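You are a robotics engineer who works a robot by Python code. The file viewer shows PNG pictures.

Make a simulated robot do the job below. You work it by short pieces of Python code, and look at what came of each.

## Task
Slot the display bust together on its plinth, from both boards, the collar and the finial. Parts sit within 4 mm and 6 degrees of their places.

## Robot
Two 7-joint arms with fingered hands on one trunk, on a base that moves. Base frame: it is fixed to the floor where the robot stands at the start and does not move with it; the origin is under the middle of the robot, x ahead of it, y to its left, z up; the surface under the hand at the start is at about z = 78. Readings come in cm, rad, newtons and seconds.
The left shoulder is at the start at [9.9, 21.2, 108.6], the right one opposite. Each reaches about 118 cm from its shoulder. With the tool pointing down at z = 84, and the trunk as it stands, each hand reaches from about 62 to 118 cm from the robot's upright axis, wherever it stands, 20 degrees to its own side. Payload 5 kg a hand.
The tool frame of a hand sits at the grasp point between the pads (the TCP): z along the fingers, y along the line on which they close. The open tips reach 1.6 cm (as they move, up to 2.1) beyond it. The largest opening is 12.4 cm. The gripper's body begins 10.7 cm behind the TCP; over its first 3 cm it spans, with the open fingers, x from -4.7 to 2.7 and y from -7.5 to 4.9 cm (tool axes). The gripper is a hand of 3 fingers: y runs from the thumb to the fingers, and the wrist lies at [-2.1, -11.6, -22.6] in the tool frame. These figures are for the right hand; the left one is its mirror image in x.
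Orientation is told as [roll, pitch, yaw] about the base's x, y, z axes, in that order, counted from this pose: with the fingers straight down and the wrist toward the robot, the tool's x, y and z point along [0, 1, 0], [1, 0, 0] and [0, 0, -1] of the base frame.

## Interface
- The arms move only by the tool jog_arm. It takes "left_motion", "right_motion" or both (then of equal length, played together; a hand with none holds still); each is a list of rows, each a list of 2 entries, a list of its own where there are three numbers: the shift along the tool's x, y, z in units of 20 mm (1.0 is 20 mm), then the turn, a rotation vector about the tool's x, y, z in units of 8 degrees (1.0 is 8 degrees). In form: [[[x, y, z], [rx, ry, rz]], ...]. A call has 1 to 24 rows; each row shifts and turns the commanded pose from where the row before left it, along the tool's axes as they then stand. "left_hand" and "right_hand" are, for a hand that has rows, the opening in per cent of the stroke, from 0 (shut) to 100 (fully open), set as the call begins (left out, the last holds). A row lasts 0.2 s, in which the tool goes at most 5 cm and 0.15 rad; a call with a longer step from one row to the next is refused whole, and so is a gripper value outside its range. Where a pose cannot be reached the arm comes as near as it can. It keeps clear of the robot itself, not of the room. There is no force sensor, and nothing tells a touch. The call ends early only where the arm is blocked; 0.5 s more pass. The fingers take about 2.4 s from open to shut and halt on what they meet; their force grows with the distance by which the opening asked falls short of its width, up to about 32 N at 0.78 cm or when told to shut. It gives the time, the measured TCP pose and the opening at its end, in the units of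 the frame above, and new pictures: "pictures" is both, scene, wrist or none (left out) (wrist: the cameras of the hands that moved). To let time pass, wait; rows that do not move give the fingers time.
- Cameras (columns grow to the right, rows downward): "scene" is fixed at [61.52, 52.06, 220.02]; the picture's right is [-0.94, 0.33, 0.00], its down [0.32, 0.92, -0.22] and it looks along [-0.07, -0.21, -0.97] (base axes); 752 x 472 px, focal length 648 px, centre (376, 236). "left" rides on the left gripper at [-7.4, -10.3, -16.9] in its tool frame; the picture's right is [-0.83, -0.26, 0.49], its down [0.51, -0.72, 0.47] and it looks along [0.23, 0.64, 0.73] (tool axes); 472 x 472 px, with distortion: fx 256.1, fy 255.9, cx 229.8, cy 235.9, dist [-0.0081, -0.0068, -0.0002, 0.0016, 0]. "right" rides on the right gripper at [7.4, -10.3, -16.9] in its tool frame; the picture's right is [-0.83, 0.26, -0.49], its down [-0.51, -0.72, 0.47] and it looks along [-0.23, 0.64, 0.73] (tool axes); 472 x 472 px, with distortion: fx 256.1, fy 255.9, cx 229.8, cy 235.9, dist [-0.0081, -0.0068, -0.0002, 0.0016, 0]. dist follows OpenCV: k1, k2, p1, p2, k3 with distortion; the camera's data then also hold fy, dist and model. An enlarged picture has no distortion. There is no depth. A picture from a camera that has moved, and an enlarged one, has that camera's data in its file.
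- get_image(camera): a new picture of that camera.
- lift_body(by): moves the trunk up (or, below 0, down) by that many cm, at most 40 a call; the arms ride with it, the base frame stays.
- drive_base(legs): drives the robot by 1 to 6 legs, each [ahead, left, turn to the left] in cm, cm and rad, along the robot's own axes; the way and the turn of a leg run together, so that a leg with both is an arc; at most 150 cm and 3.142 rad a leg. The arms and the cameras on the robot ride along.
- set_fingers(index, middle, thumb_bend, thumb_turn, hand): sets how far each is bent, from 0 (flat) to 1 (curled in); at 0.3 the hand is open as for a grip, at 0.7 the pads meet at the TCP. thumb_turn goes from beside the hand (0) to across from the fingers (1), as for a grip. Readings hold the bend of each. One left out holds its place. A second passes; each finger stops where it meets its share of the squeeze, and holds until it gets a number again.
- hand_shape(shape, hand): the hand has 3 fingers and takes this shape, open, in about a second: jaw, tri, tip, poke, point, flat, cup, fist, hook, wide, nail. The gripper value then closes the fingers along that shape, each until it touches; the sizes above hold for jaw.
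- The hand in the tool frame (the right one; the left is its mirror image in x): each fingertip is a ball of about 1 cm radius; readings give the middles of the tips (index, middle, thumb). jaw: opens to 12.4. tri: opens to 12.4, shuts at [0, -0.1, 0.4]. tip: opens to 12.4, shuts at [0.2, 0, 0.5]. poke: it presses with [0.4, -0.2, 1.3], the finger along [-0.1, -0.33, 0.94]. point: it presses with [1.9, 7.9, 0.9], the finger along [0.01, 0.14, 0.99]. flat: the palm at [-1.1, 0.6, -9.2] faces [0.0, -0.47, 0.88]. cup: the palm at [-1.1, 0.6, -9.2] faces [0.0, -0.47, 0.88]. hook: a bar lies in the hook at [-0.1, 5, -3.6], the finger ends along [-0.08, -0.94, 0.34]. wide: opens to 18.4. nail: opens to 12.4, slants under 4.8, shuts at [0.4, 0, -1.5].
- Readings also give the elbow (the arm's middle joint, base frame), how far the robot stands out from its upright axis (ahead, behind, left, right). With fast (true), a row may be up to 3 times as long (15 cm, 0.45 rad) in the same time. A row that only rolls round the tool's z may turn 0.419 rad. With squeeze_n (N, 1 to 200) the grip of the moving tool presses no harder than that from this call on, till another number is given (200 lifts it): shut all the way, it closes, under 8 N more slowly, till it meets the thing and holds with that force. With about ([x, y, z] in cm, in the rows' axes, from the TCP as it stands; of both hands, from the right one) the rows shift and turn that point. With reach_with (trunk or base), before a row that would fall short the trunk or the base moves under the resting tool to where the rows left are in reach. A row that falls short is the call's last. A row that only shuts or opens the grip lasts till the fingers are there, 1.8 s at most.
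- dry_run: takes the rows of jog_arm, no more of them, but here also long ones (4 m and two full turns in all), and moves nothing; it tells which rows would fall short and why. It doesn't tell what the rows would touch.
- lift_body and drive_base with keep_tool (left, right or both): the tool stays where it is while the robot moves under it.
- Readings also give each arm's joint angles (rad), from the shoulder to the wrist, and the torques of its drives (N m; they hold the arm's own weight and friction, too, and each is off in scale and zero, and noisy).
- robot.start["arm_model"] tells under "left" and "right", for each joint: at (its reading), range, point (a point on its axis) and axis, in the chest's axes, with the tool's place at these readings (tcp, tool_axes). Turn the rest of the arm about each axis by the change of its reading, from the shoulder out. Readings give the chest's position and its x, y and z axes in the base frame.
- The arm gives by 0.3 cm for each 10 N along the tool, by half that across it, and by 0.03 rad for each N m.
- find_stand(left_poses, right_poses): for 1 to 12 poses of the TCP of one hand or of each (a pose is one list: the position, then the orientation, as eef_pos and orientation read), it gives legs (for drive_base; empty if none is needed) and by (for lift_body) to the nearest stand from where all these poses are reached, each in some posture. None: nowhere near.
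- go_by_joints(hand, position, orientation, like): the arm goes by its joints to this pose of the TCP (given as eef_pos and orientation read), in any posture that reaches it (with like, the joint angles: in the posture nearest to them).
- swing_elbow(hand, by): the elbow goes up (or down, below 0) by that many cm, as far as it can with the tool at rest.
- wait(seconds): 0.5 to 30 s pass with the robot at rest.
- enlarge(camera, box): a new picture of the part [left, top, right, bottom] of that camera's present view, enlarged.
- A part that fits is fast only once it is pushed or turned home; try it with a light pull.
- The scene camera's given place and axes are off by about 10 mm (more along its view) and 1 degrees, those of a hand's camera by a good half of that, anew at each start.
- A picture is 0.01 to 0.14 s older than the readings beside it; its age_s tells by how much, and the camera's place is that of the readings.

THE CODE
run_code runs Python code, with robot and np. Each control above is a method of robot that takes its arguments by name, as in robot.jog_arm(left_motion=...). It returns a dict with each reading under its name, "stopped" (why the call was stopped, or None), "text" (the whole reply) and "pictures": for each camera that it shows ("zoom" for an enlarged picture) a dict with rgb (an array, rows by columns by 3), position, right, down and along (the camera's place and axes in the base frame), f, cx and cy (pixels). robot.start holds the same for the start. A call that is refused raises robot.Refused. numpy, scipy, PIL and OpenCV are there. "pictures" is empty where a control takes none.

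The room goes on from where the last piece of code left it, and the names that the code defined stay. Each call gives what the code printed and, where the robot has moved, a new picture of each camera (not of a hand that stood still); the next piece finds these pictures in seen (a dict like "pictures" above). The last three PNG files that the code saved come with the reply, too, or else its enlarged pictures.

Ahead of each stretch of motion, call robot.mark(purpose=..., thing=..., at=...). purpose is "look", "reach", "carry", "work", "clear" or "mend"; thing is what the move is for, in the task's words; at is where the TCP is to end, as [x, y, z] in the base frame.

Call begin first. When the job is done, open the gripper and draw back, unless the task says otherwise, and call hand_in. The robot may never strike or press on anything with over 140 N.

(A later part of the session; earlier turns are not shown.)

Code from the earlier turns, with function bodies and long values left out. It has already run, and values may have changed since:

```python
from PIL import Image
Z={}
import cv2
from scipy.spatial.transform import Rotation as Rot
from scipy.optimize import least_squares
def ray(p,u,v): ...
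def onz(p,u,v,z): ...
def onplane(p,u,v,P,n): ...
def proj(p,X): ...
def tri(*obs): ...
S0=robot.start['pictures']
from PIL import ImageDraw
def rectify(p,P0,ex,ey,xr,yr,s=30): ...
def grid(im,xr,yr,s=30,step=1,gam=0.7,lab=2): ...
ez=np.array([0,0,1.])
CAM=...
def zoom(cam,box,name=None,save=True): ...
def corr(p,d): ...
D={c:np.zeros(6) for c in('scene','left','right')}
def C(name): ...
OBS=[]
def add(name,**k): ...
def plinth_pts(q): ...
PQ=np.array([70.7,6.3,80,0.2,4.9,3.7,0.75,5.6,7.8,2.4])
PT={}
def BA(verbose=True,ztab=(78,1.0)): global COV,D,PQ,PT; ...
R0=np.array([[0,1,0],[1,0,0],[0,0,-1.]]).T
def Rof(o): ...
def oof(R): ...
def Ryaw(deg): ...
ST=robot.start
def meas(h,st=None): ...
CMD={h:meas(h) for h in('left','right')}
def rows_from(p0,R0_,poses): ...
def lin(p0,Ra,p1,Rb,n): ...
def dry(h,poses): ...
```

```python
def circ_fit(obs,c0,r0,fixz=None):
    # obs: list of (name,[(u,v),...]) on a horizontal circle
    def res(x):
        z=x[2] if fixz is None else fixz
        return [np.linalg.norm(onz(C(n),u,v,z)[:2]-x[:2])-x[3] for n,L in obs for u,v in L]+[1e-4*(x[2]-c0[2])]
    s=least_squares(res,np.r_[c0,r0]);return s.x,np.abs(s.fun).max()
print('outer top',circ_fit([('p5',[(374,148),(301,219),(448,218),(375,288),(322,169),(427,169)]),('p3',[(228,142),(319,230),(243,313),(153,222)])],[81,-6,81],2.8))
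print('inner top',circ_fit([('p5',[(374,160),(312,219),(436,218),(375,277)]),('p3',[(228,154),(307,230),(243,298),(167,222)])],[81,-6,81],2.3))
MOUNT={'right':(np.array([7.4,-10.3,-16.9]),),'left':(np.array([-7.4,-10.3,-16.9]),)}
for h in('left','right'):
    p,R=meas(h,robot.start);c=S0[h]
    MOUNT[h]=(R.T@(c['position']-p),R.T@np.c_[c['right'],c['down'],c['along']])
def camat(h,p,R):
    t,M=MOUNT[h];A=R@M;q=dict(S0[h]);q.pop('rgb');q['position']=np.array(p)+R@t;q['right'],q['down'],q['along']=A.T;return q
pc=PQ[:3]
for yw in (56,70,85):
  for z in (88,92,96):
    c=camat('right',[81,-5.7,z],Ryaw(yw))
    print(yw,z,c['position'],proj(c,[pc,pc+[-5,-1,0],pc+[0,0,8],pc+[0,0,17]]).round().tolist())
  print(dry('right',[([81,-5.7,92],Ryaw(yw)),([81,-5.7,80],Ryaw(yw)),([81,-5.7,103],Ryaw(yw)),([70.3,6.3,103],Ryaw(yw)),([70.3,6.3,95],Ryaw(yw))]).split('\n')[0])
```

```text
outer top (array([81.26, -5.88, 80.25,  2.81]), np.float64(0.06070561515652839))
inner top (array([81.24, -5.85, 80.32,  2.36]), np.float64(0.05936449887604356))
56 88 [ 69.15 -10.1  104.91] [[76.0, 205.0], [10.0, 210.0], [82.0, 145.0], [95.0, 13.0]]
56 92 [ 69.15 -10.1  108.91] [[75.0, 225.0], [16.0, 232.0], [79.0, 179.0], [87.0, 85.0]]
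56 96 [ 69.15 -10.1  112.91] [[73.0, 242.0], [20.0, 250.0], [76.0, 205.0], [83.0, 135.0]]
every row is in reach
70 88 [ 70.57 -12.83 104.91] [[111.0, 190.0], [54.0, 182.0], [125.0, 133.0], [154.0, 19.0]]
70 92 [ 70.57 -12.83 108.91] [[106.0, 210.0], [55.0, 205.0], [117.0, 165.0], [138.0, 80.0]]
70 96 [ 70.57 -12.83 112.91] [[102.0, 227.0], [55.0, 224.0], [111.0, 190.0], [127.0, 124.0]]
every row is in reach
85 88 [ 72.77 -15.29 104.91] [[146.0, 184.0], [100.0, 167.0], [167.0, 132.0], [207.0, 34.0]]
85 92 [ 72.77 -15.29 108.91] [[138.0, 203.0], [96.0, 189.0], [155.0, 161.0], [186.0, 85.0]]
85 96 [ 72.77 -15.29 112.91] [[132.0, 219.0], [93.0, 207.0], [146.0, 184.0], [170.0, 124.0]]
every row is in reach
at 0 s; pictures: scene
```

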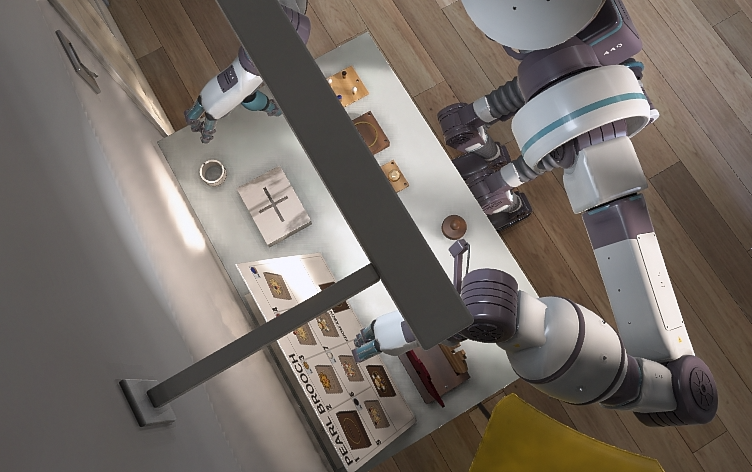

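```python
for n,(p,u,v) in dict(wslot1=('z7',475,240),wslot1b=('z7',495,230),wslot2=('z9',406,152),wslot2b=('z9',420,174),rcfar=('z7',297,408),rcnear=('z7',557,249),rc3=('z4',416,297),rc4=('z4',298,131)).items():
    print(n,onz(C(p),u,v,79.7))
print('wood top', tri((C('z7'),527,108),(C('z9'),38,362)))
def path(h,wps,vmax=3.5,wmax=0.13,nmin=3,ease=True,start=None):
    # smooth path from the commanded pose through waypoints (corners rounded)
    P=[start or CMD[h]]+[(np.array(p,float),R) for p,R in wps]
    dense=[P[0]]
    for a,b in zip(P[:-1],P[1:]):
        L=max(np.linalg.norm(b[0]-a[0])/vmax,np.linalg.norm(Rot.from_matrix(a[1].T@b[1]).as_rotvec())/wmax)
        dense+=lin(*a,*b,max(1,int(np.ceil(L*20))))
    pos=np.array([p for p,_ in dense]);rv=np.array([Rot.from_matrix(R@P[0][1].T).as_rotvec() for _,R in dense])
    if len(wps)>1:
        from scipy.ndimage import gaussian_filter1d as g
        def sm(A,s=8):
            k=min(len(A)-1,4*s);B=np.r_[2*A[0]-A[k:0:-1],A,2*A[-1]-A[-2:-k-2:-1]];return g(B,s,axis=0)[k:k+len(A)]
        e0,e1=pos[-1].copy(),rv[-1].copy();pos=sm(pos);rv=sm(rv);pos[-1]=e0;rv[-1]=e1
    T=(len(dense)-1)/20
    n=max(nmin,int(np.ceil(T+(1.5 if ease else 0))))
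    w=np.ones(n)
    if ease and n>=3: w[0]=0.55;w[-1]=0.4
    if ease and n>=6: w[1]=0.9;w[-2]=0.75
    s=np.cumsum(w)/w.sum()*(len(dense)-1);idx=np.arange(len(dense))
    return [(np.array([np.interp(t,idx,pos[:,k]) for k in range(3)]),Rot.from_rotvec([np.interp(t,idx,rv[:,k]) for k in range(3)]).as_matrix()@P[0][1]) for t in s]
LOG=[]
def report(h):
    p,R=meas(h);print(h,'at',p,'rpy',np.rad2deg(oof(R)),'| err',p-CMD[h][0],np.rad2deg(Rot.from_matrix(R@CMD[h][1].T).as_rotvec()),'gap',ST[h+'_finger_gap'],'t',ST['time_s'])
def play(h,poses,hand=None,**kw):
    global ST
    for i in range(0,len(poses),24):
        ps=poses[i:i+24];a={h+'_motion':rows_from(*CMD[h],ps)}
        if hand is not None and i==0:a[h+'_hand']=hand
        ST=robot.jog_arm(**a,**kw);CMD[h]=ps[-1];LOG.append(ST)
        if ST['stopped']: print('STOPPED',ST['stopped']);print(ST['text']);break
    report(h);return ST
def go(h,wps,hand=None,vmax=3.5,wmax=0.13,nmin=3,**kw): return play(h,path(h,wps,vmax,wmax,nmin),hand,**kw)
CMD['left']=(CMD['left'][0],Ryaw(0));CMD['right']=(CMD['right'][0],Ryaw(0))
tgt=[45.0,50.0,102.5]
robot.mark(purpose='reach',thing='wooden board',at=tgt)
go('left',[(tgt,Ryaw(11))],hand=36,vmax=2.2)
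print(ST['text'])
```

```text
wslot1 [44.67 54.87 79.7 ]
wslot1b [43.86 54.78 79.7 ]
wslot2 [46.47 45.55 79.7 ]
wslot2b [45.74 45.41 79.7 ]
rcfar [52.73 58.27 79.7 ]
rcnear [41.99 56.13 79.7 ]
rc3 [44.56 43.16 79.7 ]
rc4 [55.18 45.57 79.7 ]
wood top (array([44.1 , 51.15, 98.5 ]), array([0.16, 0.16]))
left at [ 44.92  50.18 102.46] rpy [-0.11  0.   10.94] | err [-0.08  0.18 -0.04] [-0.11 -0.02 -0.06] gap 4.44 t 1.9
time_s: 1.9
left_eef_pos: [44.92, 50.18, 102.46]
left_orientation: [-0.002, 0.0, 0.191]
left_finger_gap: 4.44
left_shape: jaw
left_bend: [0.58, 0.56, 0.56, 1.0]
left_fingertips: [[-0.75, 2.89, 0.48], [1.53, 3.12, 0.4], [0.04, -3.2, 0.33]]
left_joint angles: [0.384, 1.168, 1.038, 2.391, 1.372, -1.881, 0.599]
left_joint torques: [6.68, 34.36, 10.83, -3.65, -0.57, 1.27, 0.37]
left_elbow: [7.78, 66.29, 92.46]
right_eef_pos: [69.2, -3.43, 105.54]
right_orientation: [-0.001, 0.0, 0.001]
right_finger_gap: 12.38
right_shape: jaw
right_bend: [0.3, 0.3, 0.3, 0.97]
right_fingertips: [[0.93, 7.12, 0.44], [-1.69, 7.16, 0.53], [0.07, -7.16, 0.28]]
right_joint angles: [2.023, 0.506, -0.899, 2.053, 0.983, -2.011, 1.164]
right_joint torques: [37.99, 0.47, 12.63, -2.52, -1.41, 0.38, 0.02]
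right_elbow: [52.91, -41.9, 103.19]
left joints allow a turn about the tool's z of: [3.665, -0.698]
trunk travel left (down, up): [-27.5, 28.8]
robot x, y, heading: [-0.01, -0.05, -0.003]
stands out: [78.8, 29.7, 75.0, 51.0]
chest position: [8.37, -0.03, 109.68]
chest axes: [[0.8072, -0.0001, -0.5903], [0.0001, 1.0, 0.0], [0.5903, 0.0, 0.8072]]
at 2 s; pictures: scene, left
```

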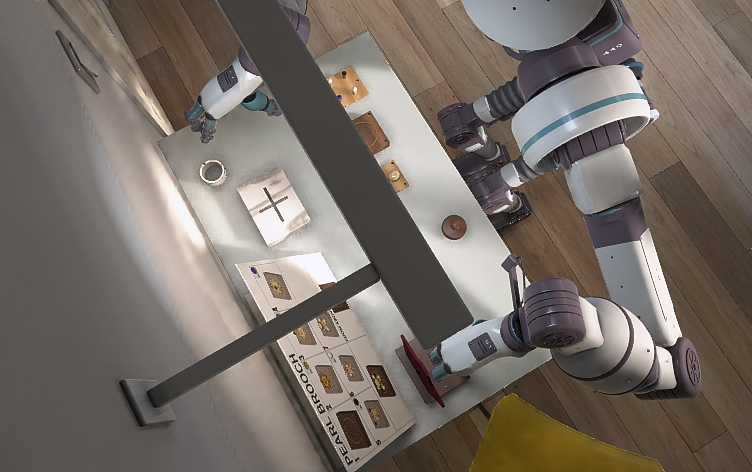

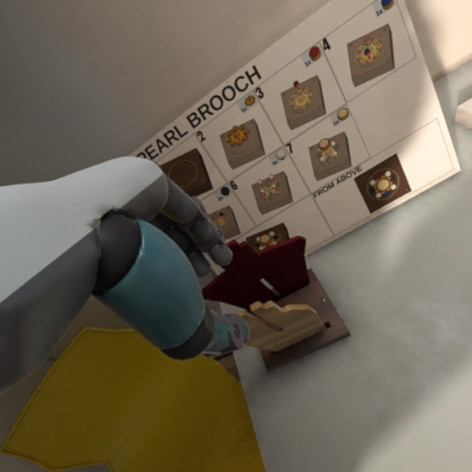

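```python
Z['l1']=seen['left'];CAM['l1']='left';Z['s1']=seen['scene'];CAM['s1']='scene'
Z['l0']=S0['left'];CAM['l0']='left';Z['s0']=S0['scene'];CAM['s0']='scene';Z['r0']=S0['right'];CAM['r0']='right'
p=zoom('left',[225,275,355,385],'a1')
p=zoom('left',[195,220,325,330],'a2')
p=zoom('scene',[385,325,490,415],'a3')
print(tri((C('s1'),512,394),(C('l1'),86,328)),tri((C('s1'),512,394),(C('l0'),68,428)),tri((C('s1'),512,394),(C('l0'),135,412)))
print(tri((C('s1'),496,405),(C('l1'),86,328)),tri((C('l0'),68,428),(C('l1'),86,328)))
```

```text
(array([ 41.62,  59.45, 108.07]), array([1.41, 1.41])) (array([ 44.73,  58.44, 110.38]), array([4.15, 4.15])) (array([ 44.56,  57.99, 105.48]), array([5.14, 5.14]))
(array([ 43.45,  60.94, 106.49]), array([0.17, 0.17])) (array([ 58.87, 102.25,  79.17]), array([0.22, 0.22]))
at 2 s; pictures: a1.png, a2.png, a3.png
```

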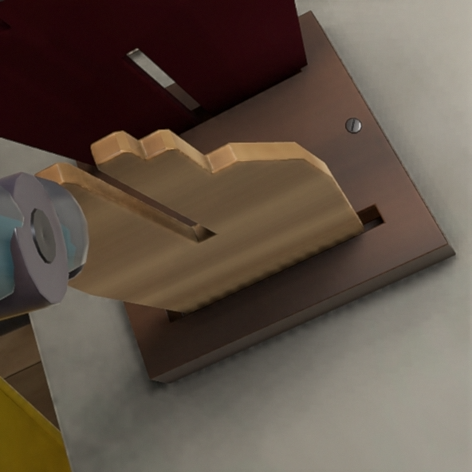

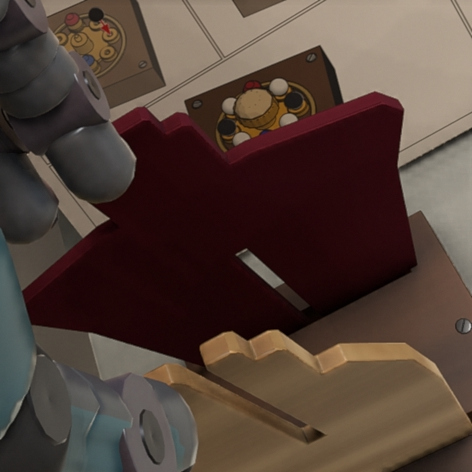

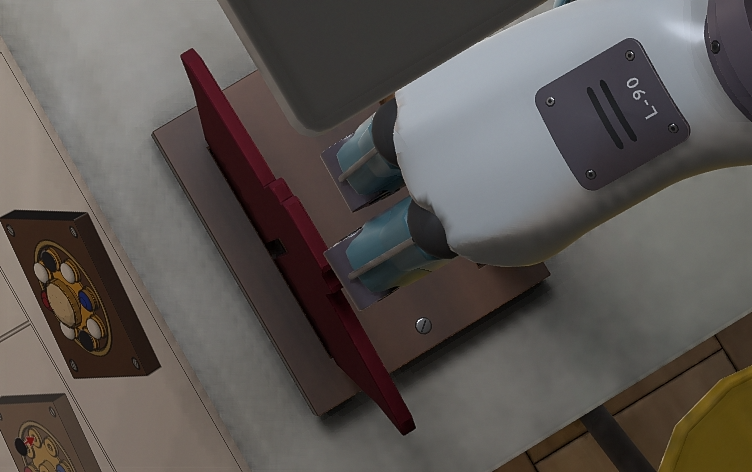

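```python
p=zoom('left',[228,285,308,365],'a4')
p=zoom('left',[275,275,355,355],'a5')
p=zoom('left',[372,90,472,190],'a6')
```

```text
at 2 s; pictures: a4.png, a5.png, a6.png
```

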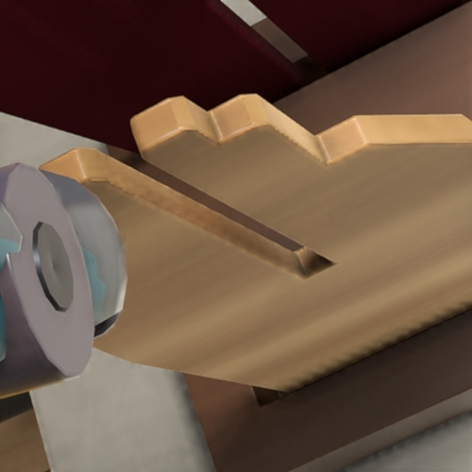

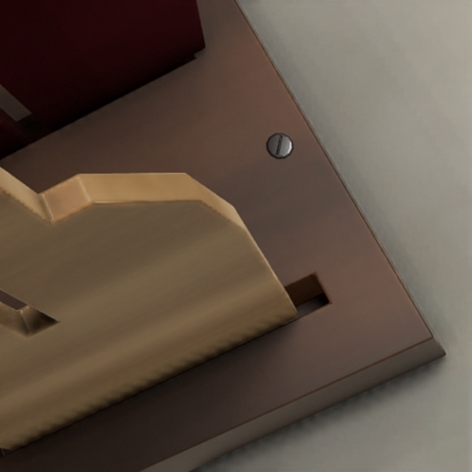

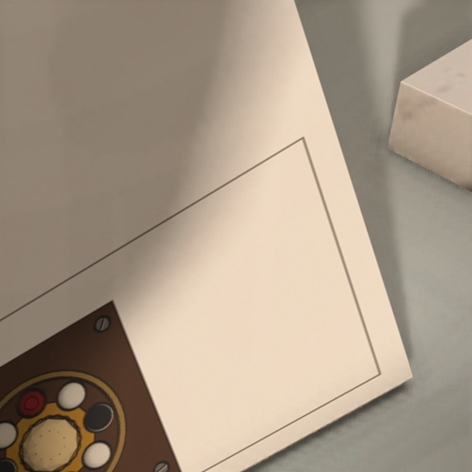

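```python
add('a6',f3=(304,138),f4=(381,374),postB=(412,377),Pfp=(402,81),Bfp=(389,149))
add('a5',scr2=(279,145),rsfm=(316,273),rsnm=(330,302),rnm=(435,338))
add('z9',scr2=(367,52),rsfm=(406,152),rsnm=(420,174))
add('a3',scr1=(424,325),rfm=(152,133))
add('z4',rfm=(298,131))
add('a1',rfm=(310,11))
# wooden board corners
add('a4',w1=(141,151),w2=(184,130),w3=(219,143),w4=(267,124),w5=(327,166),w6=(369,144),w7=(80,180),w1f=(131,119),w2f=(171,98),w4f=(244,95),w6f=(356,116),w7f=(79,149))
add('z9',w1=(107,338),w2=(131,326),w4=(178,289),w6=(238,266),w7=(48,386),w1f=(97,309),w2f=(122,293),w4f=(168,264),w6f=(224,240))
BA()
```

```text
scene [ 0.02 -0.36 -1.42] [ 0.23 -0.09 -0.  ]
left [ 0.09  0.12 -0.01] [0.13 0.36 0.05]
right [ 0.08 -0.03 -0.02] [-0.07 -0.21 -0.23]
plinth [70.39  6.02 80.14  0.19  4.64  3.64  0.75  5.53  7.57  3.03] deg 10.725392291126722 table 77.1104632709853
sd [0.32 0.26 0.37 0.   0.03 0.03 0.02 0.04 0.05 0.07]
rms 3.426495979327699
z9 w4 [ 7.16 -0.09]
z9 w6 [17.36 -0.11]
z9 w7 [14.46 -0.07]
z9 w1f [-3.33  0.06]
z9 w6f [19.09 -0.11]
{'f1': array([ 77.02,  22.94, 101.31]), 'f2': array([72.74, 22.17, 93.85]), 'f3': array([68.29, 21.27, 85.93]), 'f4': array([64.01, 20.43, 78.35]), 'foot': array([82.97, 23.21, 77.47]), 'postB': array([63.92, 19.47, 77.63]), 'postT': array([ 78.7 ,  22.4 , 104.03]), 'rfm': array([55.23, 45.72, 79.33]), 'rnp': array([41.75, 56.38, 79.19]), 'rsfm': array([46.25, 45.58, 79.95]), 'rsnm': array([45.54, 45.47, 79.91]), 'scr1': array([47.4 , 56.59, 79.47]), 'scr2': array([49.55, 45.46, 79.81]), 'w1': array([44.08, 49.58, 98.24]), 'w1f': array([44.61, 49.65, 98.26]), 'w2': array([44.11, 48.74, 98.53]), 'w2f': array([44.71, 48.9 , 98.36]), 'w4': array([44.41, 47.94, 97.02]), 'w4f': array([44.94, 48.16, 97.07]), 'w6': array([44.4 , 46.95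, 94.84]), 'w6f': array([44.95, 47.08, 94.74]), 'w7': array([43.58, 50.29, 99.21])}
at 2 s; pictures: none, as the robot has not moved
```

```python
def crop(name,box,s=4,gam=0.8,pts=None,segs=None,step=20):
    im=Z[name]['rgb'];l,t,r,b=box
    M=np.array([[s,0,-l*s],[0,s,-t*s]],float)
    out=cv2.warpAffine(im,M,(int((r-l)*s),int((b-t)*s)),flags=cv2.INTER_CUBIC)
    I=Image.fromarray((255*(out/255.)**gam).astype(np.uint8));d=ImageDraw.Draw(I,'RGBA')
    if step:
      for x in range(int(np.ceil(l/step))*step,r,step):
        d.line([((x-l)*s,0),((x-l)*s,I.height)],fill=(0,255,255,45));d.text(((x-l)*s+2,2),str(x),fill=(255,255,0))
      for y in range(int(np.ceil(t/step))*step,b,step):
        d.line([(0,(y-t)*s),(I.width,(y-t)*s)],fill=(0,255,255,45));d.text((2,(y-t)*s+2),str(y),fill=(255,255,0))
    if pts is not None:
        for u,v in proj(C(name),pts): d.ellipse([(u-l)*s-2,(v-t)*s-2,(u-l)*s+2,(v-t)*s+2],fill=(0,255,0,255))
    for sg in (segs or []):
        uv=proj(C(name),sg);d.line([((u-l)*s,(v-t)*s) for u,v in uv],fill=(0,255,0,200))
    return I
crop('z9',(20,150,430,420),3).save('a.png')
crop('z7',(400,30,560,250),4).save('b.png')
```

```text
at 2 s; pictures: a.png, b.png
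```

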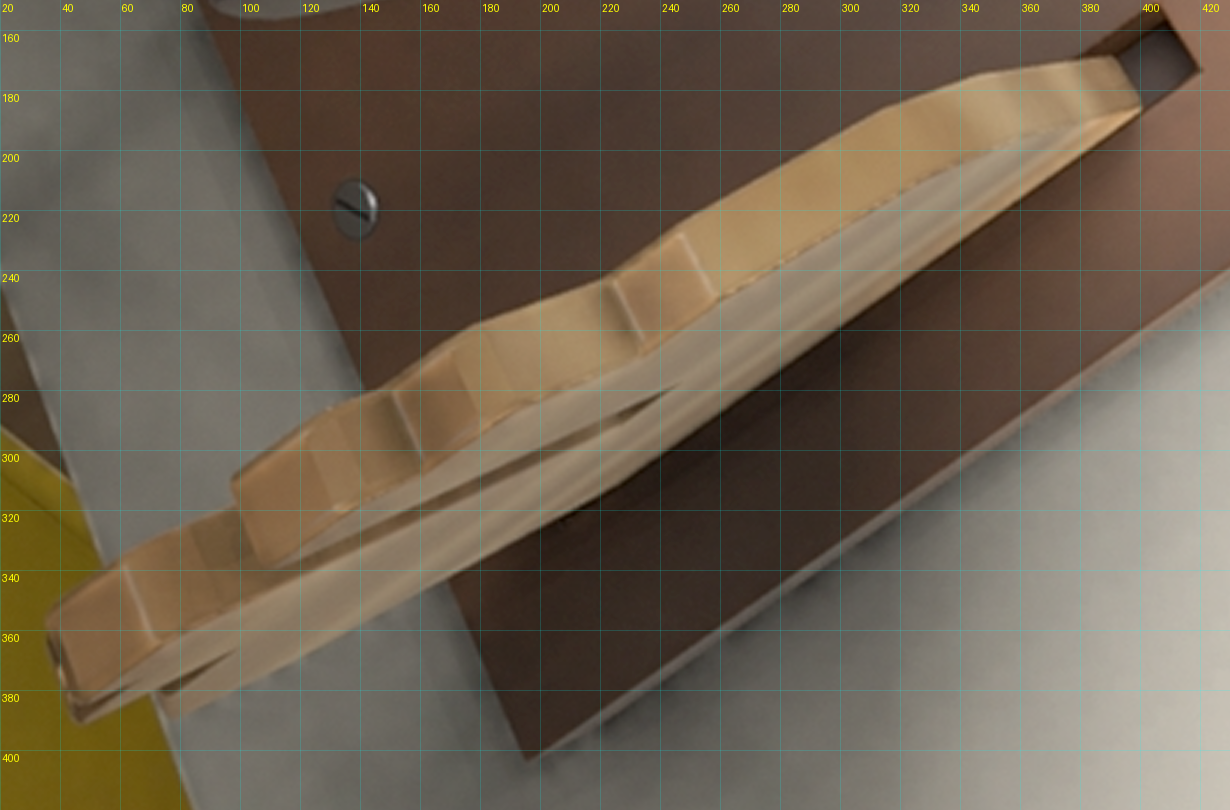

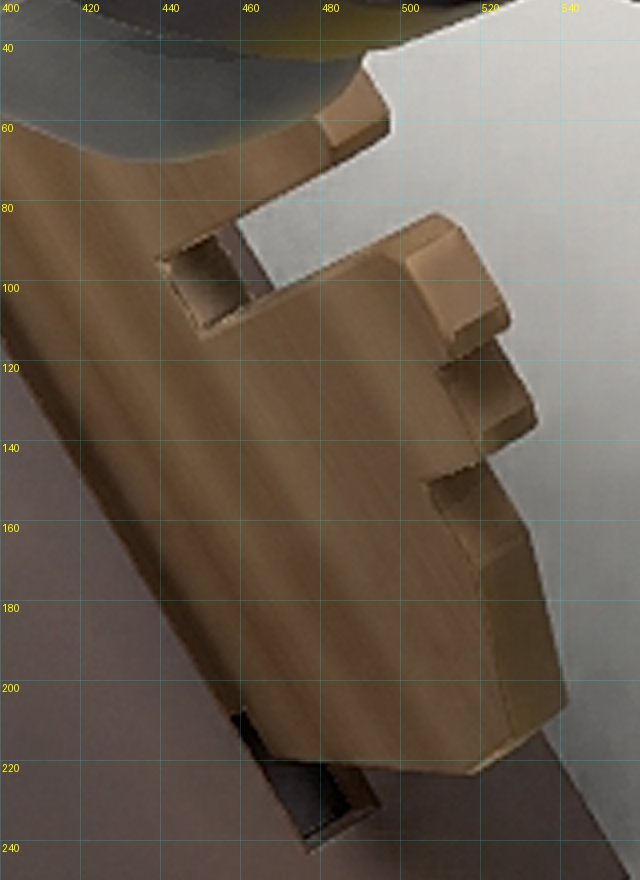

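```python
OBS[:]=[o for o in OBS if not(o[0]=='z9' and o[1][0]=='w')]
add('z9',w1=(108,339),w2=(133,321),w3=(161,306),w5=(235,265),w6=(259,249),w1f=(97,311),w2f=(122,293),w6f=(247,227),w7=(71,365),w7f=(61,338))
add('z7',w7=(513,87),w7f=(502,95),w1=(497,61),w1f=(484,68))
BA()
```

```text
scene [-0.05 -0.56 -0.88] [ 0.21  0.05 -0.01]
left [ 0.11  0.23 -0.19] [0.11 0.42 0.25]
right [-0.05  0.15 -0.15] [-0.22 -0.3  -0.24]
plinth [69.97  6.07 80.22  0.19  4.62  3.63  0.75  5.5   7.53  3.03] deg 10.695673547766555 table 77.19721408663105
sd [0.31 0.26 0.37 0.   0.03 0.03 0.02 0.04 0.04 0.07]
rms 1.0040073596216113
a4 w7 [ 3.08 -0.89]
{'f1': array([ 76.62,  22.91, 101.38]), 'f2': array([72.35, 22.16, 93.94]), 'f3': array([67.9 , 21.24, 86.  ]), 'f4': array([63.62, 20.42, 78.43]), 'foot': array([82.5 , 23.18, 77.54]), 'postB': array([63.53, 19.46, 77.7 ]), 'postT': array([ 78.31,  22.35, 104.03]), 'rfm': array([54.89, 45.64, 79.6 ]), 'rnp': array([41.56, 56.2 , 79.85]), 'rsfm': array([46.  , 45.58, 80.04]), 'rsnm': array([45.28, 45.48, 80.  ]), 'scr1': array([47.15, 56.42, 80.07]), 'scr2': array([49.29, 45.45, 79.9 ]), 'w1': array([43.86, 49.55, 98.34]), 'w1f': array([44.36, 49.6 , 98.42]), 'w2': array([43.97, 48.78, 98.4 ]), 'w2f': array([44.49, 48.87, 98.46]), 'w3': array([44.08, 48.69, 97.12]), 'w5': array([44.39, 47.99, 93.7 ]), 'w6': array([44.49, 47.13, 93.91]), 'w6f': array([44.98, 47.2 , 94.04]), 'w7': array([43.66, 50.54, 98.45]), 'w7f': array([44.14, 50.57, 98.44])}
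at 2 s; pictures: none, as the robot has not moved
```

```python
a=np.deg2rad(10.8);ea=np.array([-np.sin(a),np.cos(a),0]);en=np.array([np.cos(a),np.sin(a),0])
for k in ['w1','w2','w3','w5','w6','w7','rsnm','rsfm','w1f','w2f','w6f','w7f']: print(k,np.array([PT[k]@en,PT[k]@ea,PT[k][2]]))
lean=np.deg2rad(2.1);eu=ez*np.cos(lean)-en*np.sin(lean)
s0=(PT['w1']@ea+PT['w7']@ea)/2
O=en*53.04+ea*s0+ez*80
xr=(-8,8);yr=(-2,20)
ims=[grid(rectify(C('a1'),O,ea,eu,xr,yr),xr,yr),grid(rectify(C('z4'),O,ea,eu,xr,yr),xr,yr),grid(rectify(C('z7'),O+0.55*en,ea,eu,xr,yr),xr,yr)]
Image.fromarray(np.hstack(ims)).save('a.png')
O2=O+en*7.0
xr=(-10,10)
ims=[grid(rectify(C('a2'),O2,ea,ez,xr,yr),xr,yr),grid(rectify(C('a3'),O2+0.55*en,ea,ez,xr,yr),xr,yr)]
Image.fromarray(np.hstack(ims)).save('b.png')
```

```text
w1 [52.36 40.45 98.34]
w2 [52.33 39.68 98.4 ]
w3 [52.42 39.57 97.12]
w5 [52.59 38.82 93.7 ]
w6 [52.54 37.96 93.91]
w7 [52.35 41.47 98.45]
rsnm [53.   36.19 80.  ]
rsfm [53.72 36.15 80.04]
w1f [52.87 40.41 98.42]
w2f [52.86 39.66 98.46]
w6f [53.03 37.94 94.04]
w7f [52.83 41.4  98.44]
at 2 s; pictures: a.png, b.png
```

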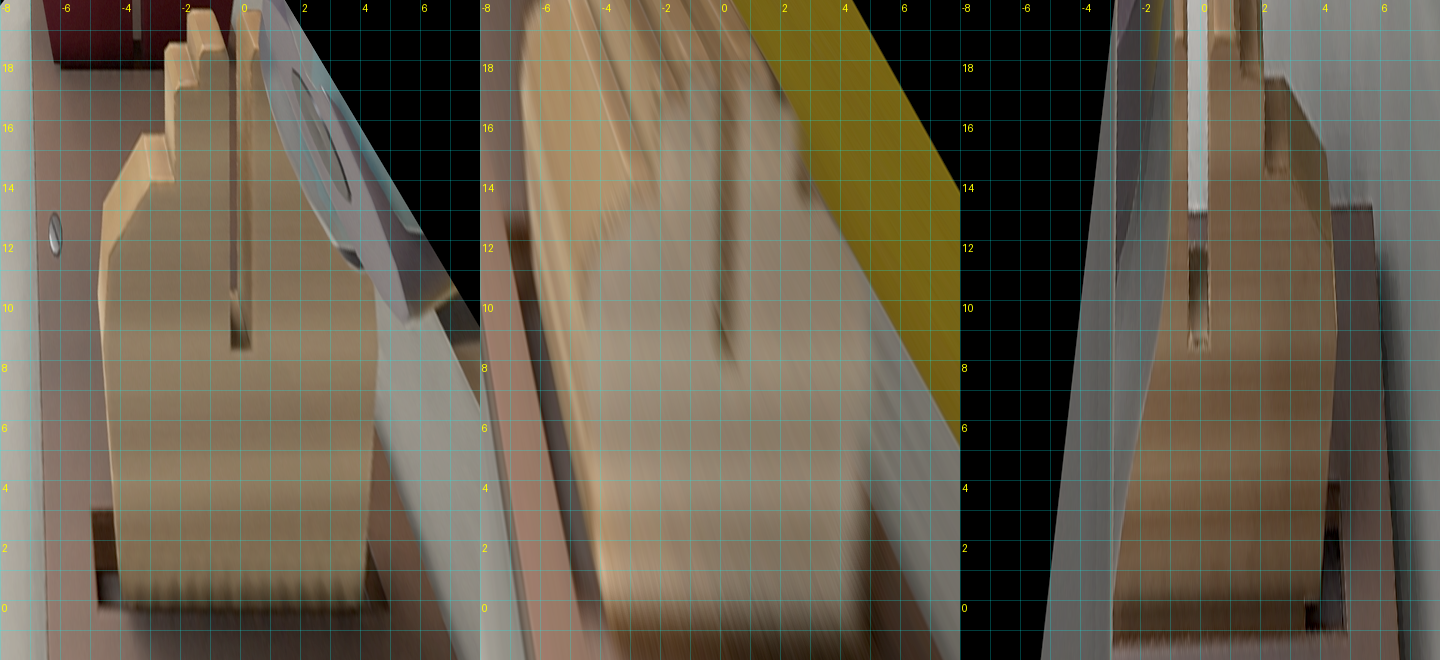

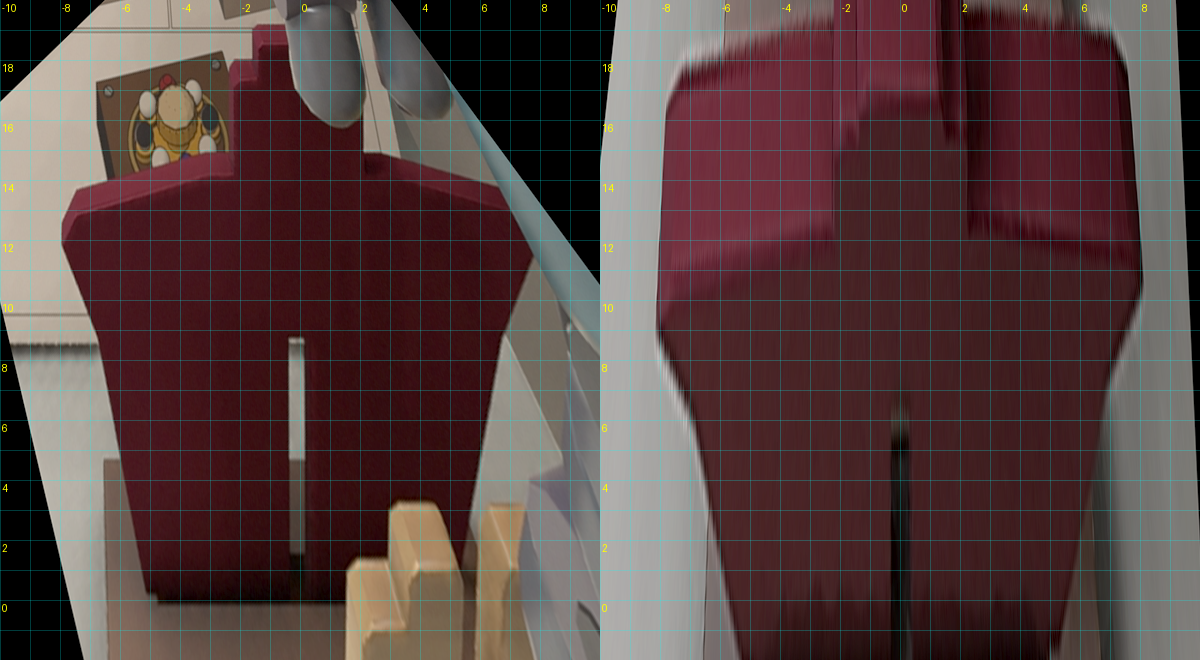

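```python
p,R=meas('left')
for z in (104,106,108,110):
    print(z,[R.T@(onz(C('a3'),u,v,z)-p) for u,v in [(326,250),(360,308),(321,152),(352,210)]])
print('tcp rack frame',p@en,p@ea,'board centre s',s0)
g=en*52.82+ea*(s0-0.05)+ez*94.6
print(g)
print(robot.dry_run(left_motion=rows_from(*CMD['left'],[(g,Ryaw(10.8))]))['text'])
zoom('left',[130,170,290,380],'a7');
```

```text
104 [array([ 0.71,  7.15, -1.54]), array([ 2.91,  7.15, -1.55]), array([-2.16,  5.62, -1.54]), array([ 0.02,  5.71, -1.54])]
106 [array([ 0.67,  7.31, -3.54]), array([ 2.83,  7.31, -3.55]), array([-2.16,  5.81, -3.54]), array([-0.02,  5.9 , -3.54])]
108 [array([ 0.62,  7.48, -5.54]), array([ 2.75,  7.47, -5.55]), array([-2.15,  6.  , -5.54]), array([-0.05,  6.08, -5.54])]
110 [array([ 0.58,  7.64, -7.54]), array([ 2.67,  7.63, -7.55]), array([-2.15,  6.18, -7.54]), array([-0.08,  6.27, -7.54])]
tcp rack frame 53.52713766864436 40.87400559037485 board centre s 40.95822656618546
[44.22 50.08 94.6 ]
every row is in reach
left fingertips at the last pose, as now bent (base frame): [[47.2, 49.9, 94.2], [46.9, 52.2, 94.3], [41.0, 49.5, 94.4]]
at 2 s; pictures: scene, a7.png
```

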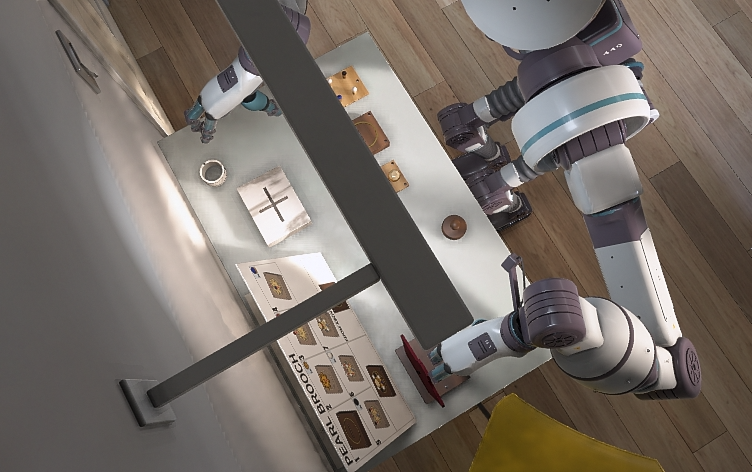

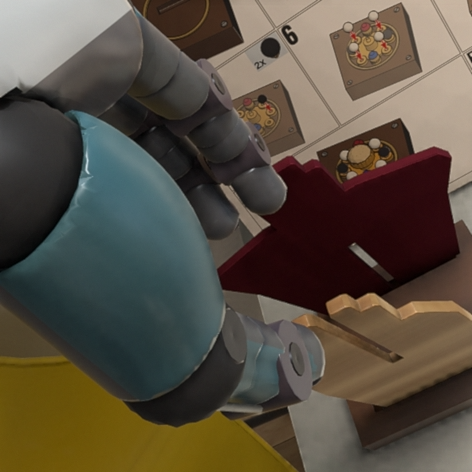

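```python
Rw=Rot.from_rotvec(-ea*lean).as_matrix()@Ryaw(10.8)
g=en*(53.04+0.28)+ea*(s0-0.12)+ez*80+eu*15.6
print(g,g@en,Rw[:,2],-eu)
wps=[(g+eu*5.0,Rw),(g,Rw)]
print(dry('left',wps).split('\n')[0])
robot.mark(purpose='reach',thing='wooden board',at=list(g))
go('left',wps,hand=21,vmax=1.3)
zoom('left',[185,235,305,355],'a8');
zoom('scene',[385,325,490,415],'a9');
```

```text
[44.16 50.   95.59] 52.74835814417772 [ 0.04  0.01 -1.  ] [ 0.04  0.01 -1.  ]
every row is in reach
left at [44.13 49.89 95.66] rpy [ 0.06 -2.12 11.  ] | err [-0.03 -0.11  0.07] [ 0.06 -0.01  0.2 ] gap 2.52 t 4.0
at 4 s; pictures: scene, left, a8.png, a9.png
```

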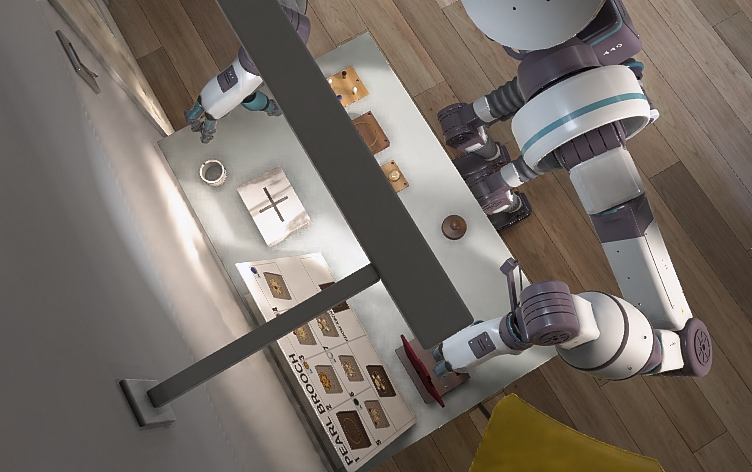

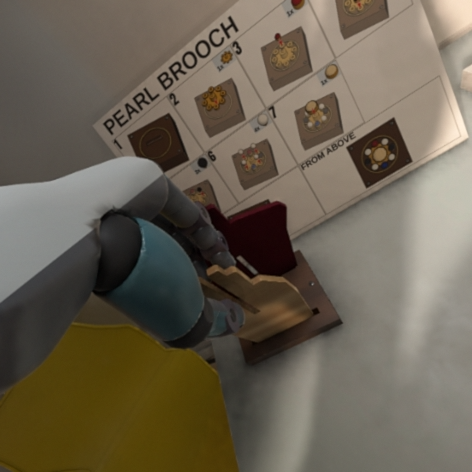

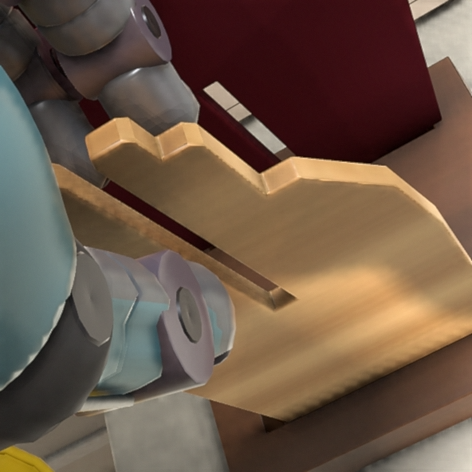

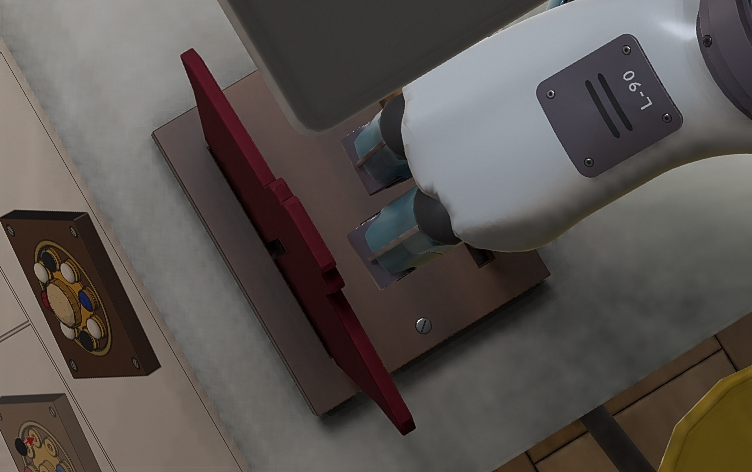

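```python
add('a8',w1=(96,162),w2=(134,143),w3=(163,160),w5=(268,195),w6=(302,179),w1f=(87,137),w2f=(120,119),w6f=(293,156),rfm=(449,57))
BA()
p,R=meas('left')
for k in ['w1','w1f','w7','w7f','w5','w6','w6f']: print(k,R.T@(PT[k]-p))
print(ST['left_fingertips'],ST['left_elbow'],ST['left_joint angles'])
```

```text
scene [ 0.16  1.75 -1.83] [ 1.03 -0.02  0.46]
left [-0.62  0.73  0.24] [ 0.53  1.21 -0.12]
right [-0.05  0.1  -0.55] [-0.14  0.07 -0.1 ]
plinth [70.04  6.03 80.35  0.18  4.66  3.66  0.75  5.54  7.59  3.01] deg 10.411637697685203 table 77.34730250842901
sd [0.28 0.27 0.36 0.   0.03 0.03 0.02 0.03 0.04 0.07]
rms 1.6595156834615739
a6 Bfp [-3.15 -0.55]
a4 w1 [3.26 0.46]
a4 w7 [ 5.19 -1.13]
z7 w7 [2.44 1.88]
a8 w2 [-8.64  0.2 ]
{'f1': array([ 76.92,  23.21, 101.27]), 'f2': array([72.59, 22.38, 93.81]), 'f3': array([68.06, 21.38, 86.  ]), 'f4': array([63.74, 20.48, 78.43]), 'foot': array([82.74, 23.18, 77.67]), 'postB': array([63.64, 19.52, 77.73]), 'postT': array([ 78.62,  22.7 , 104.01]), 'rfm': array([55.17, 45.89, 79.08]), 'rnp': array([41.76, 56.71, 78.8 ]), 'rsfm': array([46.19, 45.91, 79.38]), 'rsnm': array([45.47, 45.81, 79.33]), 'scr1': array([47.41, 56.88, 79.08]), 'scr2': array([49.5 , 45.75, 79.31]), 'w1': array([44.06, 50.26, 97.6 ]), 'w1f': array([44.57, 50.32, 97.72]), 'w2': array([44.18, 49.51, 97.64]), 'w2f': array([44.7 , 49.59, 97.72]), 'w3': array([44.27, 49.36, 96.47]), 'w5': array([44.56, 48.56, 93.16]), 'w6': array([44.69, 47.73, 93.21]), 'w6f': array([45.18, 47.78, 93.39]), 'w7': array([43.85, 51.28, 97.73]), 'w7f': array([44.34, 51.31, 97.74])}
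w1 [ 0.38  0.07 -1.94]
w1f [ 0.34  0.59 -2.04]
w7 [ 1.42  0.07 -2.07]
w7f [ 1.35  0.55 -2.06]
w5 [-1.39  0.08  2.5 ]
w6 [-2.23  0.04  2.45]
w6f [-2.27  0.54  2.29]
[[-0.89, 2.21, 0.52], [1.54, 2.35, 0.52], [-0.02, -2.4, 0.36]] [1.94, 63.63, 87.86] [0.185, 1.026, 1.089, 2.478, 1.246, -1.744, 0.536]
at 4 s; pictures: none, as the robot has not moved
```

```python
def pid(n): return CAM[n]+('' if CAM[n]=='scene' else str(np.round(np.r_[Z[n]['position'],Z[n]['along']*100],2)))
DP={}
def C(name):
    d=D[CAM[name]].copy()
    if CAM[name]!='scene': d=d+DP.get(pid(name),np.zeros(6))
    return corr(Z[name],d)
TOOLOBS=[]  # (picture, point in base frame from readings, uv)
def BA(verbose=True,ztab=(78,0.7),sp=0.06,sr=0.002,show=True):
    global PQ,D,PT,COV,DP
    names=sorted({a for _,a,_ in OBS}-set(plinth_pts(PQ)))
    names=[n for n in names if len({pid(p) for p,a,_ in OBS if a==n})>1]
    for n in names:
        if n not in PT: PT[n]=tri(*[(C(p),*uv) for p,a,uv in OBS if a==n])[0]
    pics=sorted({o[0] for o in OBS});ids=sorted({pid(p) for p in pics if CAM[p]!='scene'});PID={p:pid(p) for p in pics}
    k0=28+3*len(names)
    x0=np.r_[D['scene'],D['left'],D['right'],PQ,np.concatenate([PT[n] for n in names]),np.concatenate([DP.get(i,np.zeros(6)) for i in ids])]
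    grp={p:[(a,uv) for q,a,uv in OBS if q==p and (a in names or a in plinth_pts(PQ))] for p in pics}
    def unp(x):
        d=dict(scene=x[:6],left=x[6:12],right=x[12:18]);P=plinth_pts(x[18:28])
        P.update({n:x[28+3*i:31+3*i] for i,n in enumerate(names)})
        dp={n:x[k0+6*i:k0+6*i+6] for i,n in enumerate(ids)};return d,P,dp
    def res(x,det=False):
        d,P,dp=unp(x);r=[];L=[]
        for p in pics:
            if not grp[p]: continue
            c=corr(Z[p],d[CAM[p]]+dp.get(PID[p],0))
            e=proj(c,[P[a] for a,_ in grp[p]])-np.array([uv for _,uv in grp[p]]);r.append(e.ravel()/1.3)
            if det: L+=[(p,a,ee) for (a,_),ee in zip(grp[p],e)]
        for p,X,uv,sg in TOOLOBS:
            e=proj(corr(Z[p],d[CAM[p]]),X)[0]-uv;r.append(e/sg)
            if det: L.append((p,'tool',e))
        if det: return L
        r=np.concatenate(r);r=np.sign(r)*np.sqrt(2*2.25*(np.sqrt(1+r*r/2.25)-1))
        return np.r_[r,d['scene']/np.r_[.7,.7,1.2,[0.012]*3],d['left']/np.r_[[.35]*3,[.007]*3],d['right']/np.r_[[.35]*3,[.007]*3],(x[20]-x[27]-ztab[0])/ztab[1],x[k0:]/np.tile([sp]*3+[sr]*3,len(ids))]
    s=least_squares(res,x0,x_scale='jac',max_nfev=40)
    D,P,DP=unp(s.x);PQ=s.x[18:28];PT={n:P[n] for n in names}
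    COV=np.linalg.inv(s.jac.T@s.jac);sd=np.sqrt(np.diag(COV))
    if verbose:
        for i,k in enumerate(D): print(k,D[k][:3],np.rad2deg(D[k][3:]),'sd',sd[6*i:6*i+3],np.rad2deg(sd[6*i+3:6*i+6]))
        for k in DP: print('  ',k[:28],DP[k][:3],np.rad2deg(DP[k][3:]))
        print('plinth',PQ,'deg',np.rad2deg(PQ[3]),'table',PQ[2]-PQ[9]);print('sd',sd[18:28])
        L=res(s.x,True);print('rms',np.sqrt(np.mean([e@e for _,_,e in L])),'cost',s.cost)
        for p,a,e in L:
            if np.linalg.norm(e)>3: print(p,a,e)
        if show: print(PT)
OBS[:]=[o for o in OBS if not(o[0]=='a8' and o[1]=='w2')]
BA()
p,R=meas('left')
for k in ['w1','w1f','w7','w7f','w5','w6','w6f']: print(k,R.T@(PT[k]-p))
def tipdraw(name,st,h,box,s=3):
    p,R=meas(h,st);tips=[p+R@np.array(t) for t in st[h+'_fingertips']]
    I=crop(name,box,s);d=ImageDraw.Draw(I)
    for c,col in ((Z[name],(255,0,0)),(corr(Z[name],D[h]),(0,255,0))):
        for t in tips:
            u,v=proj(c,t)[0];r=c['f']/((t-c['position'])@c['along']);u=(u-box[0])*s;v=(v-box[1])*s;r*=s
            d.ellipse([u-r,v-r,u+r,v+r],outline=col);d.ellipse([u-2,v-2,u+2,v+2],fill=col)
    return I
tipdraw('a7',LOG[0],'left',(150,120,360,420)).save('a.png')
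```

```text
scene [-0.03 -0.27 -0.78] [ 0.21 -0.1   0.15] sd [0.4  0.44 0.69] [0.2  0.18 0.26]
left [-0.02  0.1   0.08] [0.32 0.3  0.04] sd [0.26 0.25 0.24] [0.22 0.22 0.21]
right [-0.08 -0.16 -0.1 ] [-0.02 -0.2  -0.06] sd [0.26 0.27 0.25] [0.3  0.26 0.26]
   left[ 34.9   40.54 112.15  6 [-0.06 -0.02 -0.02] [-0.03 -0.05  0.03]
   left[ 36.26  40.97 119.61  5 [0.07 0.04 0.  ] [ 0.07  0.02 -0.11]
   left[ 43.83  36.57 123.56  6 [-0.02 -0.02  0.02] [-0.01  0.06  0.08]
   right[ 58.93   3.95 122.43   [-0. -0. -0.] [-0.   -0.02 -0.01]
plinth [70.36  6.29 80.54  0.18  4.61  3.62  0.75  5.49  7.51  2.99] deg 10.582544699868878 table 77.54706223361929
sd [0.31 0.3  0.35 0.   0.03 0.03 0.02 0.04 0.05 0.06]
rms 0.9710532160392661 cost 29.96296693056217
a4 w7 [ 2.98 -0.98]
{'f1': array([ 76.97,  23.06, 101.52]), 'f2': array([72.72, 22.31, 94.1 ]), 'f3': array([68.3 , 21.42, 86.24]), 'f4': array([64.06, 20.6 , 78.73]), 'foot': array([82.88, 23.34, 77.93]), 'postB': array([63.97, 19.65, 78.02]), 'postT': array([ 78.63,  22.52, 104.24]), 'rfm': array([55.4 , 45.72, 79.59]), 'rnp': array([42.05, 56.35, 79.5 ]), 'rsfm': array([46.5 , 45.63, 79.93]), 'rsnm': array([45.79, 45.53, 79.89]), 'scr1': array([47.66, 56.55, 79.8 ]), 'scr2': array([49.79, 45.51, 79.81]), 'w1': array([44.29, 49.71, 98.02]), 'w1f': array([44.79, 49.76, 98.15]), 'w2': array([44.4 , 48.93, 98.14]), 'w2f': array([44.93, 49.04, 98.13]), 'w3': array([44.51, 48.83, 96.9 ]), 'w5': array([44.82, 48.08, 93.6 ]), 'w6': array([44.95, 47.26, 93.63]), 'w6f': array([45.43, 47.31, 93.81]), 'w7': array([44.08, 50.71, 98.17]), 'w7f': array([44.57, 50.74, 98.17])}
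w1 [-0.2   0.21 -2.35]
w1f [-0.25  0.72 -2.46]
w7 [ 0.82  0.2  -2.51]
w7f [ 0.75  0.68 -2.48]
w5 [-1.91  0.25  2.07]
w6 [-2.74  0.23  2.04]
w6f [-2.78  0.72  1.88]
at 4 s; pictures: a.png
```

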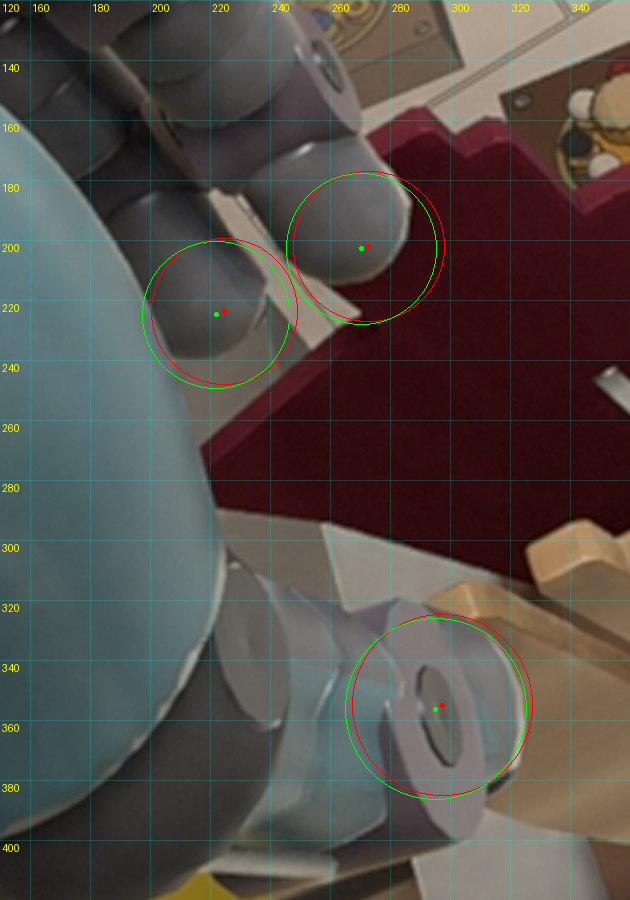

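```python
p,R=CMD['left'];g=p+R@np.array([0.25,0.42,0.15])
play('left',[(g,R)])
play('left',[(g,R)],hand=0)
print(ST['left_fingertips'],ST['left_bend'],ST['left_joint torques'])
zoom('left',[185,235,305,355],'b1');
```

```text
left at [44.38 50.35 95.66] rpy [ 0.17 -2.01 11.  ] | err [-0.15  0.03  0.2 ] [0.15 0.13 0.21] gap 2.52 t 4.7
left at [44.39 50.34 95.67] rpy [ 0.17 -2.12 11.  ] | err [-0.14  0.02  0.21] [0.17 0.01 0.21] gap 0.08 t 6.5
[[-1.38, 0.93, 0.4], [1.6, 1.12, 0.51], [-0.24, -0.96, 0.3]] [0.7, 0.7, 0.71, 1.0] [3.12, 31.6, 11.25, -0.89, -0.29, 1.06, 0.25]
at 7 s; pictures: scene, left, b1.png
```

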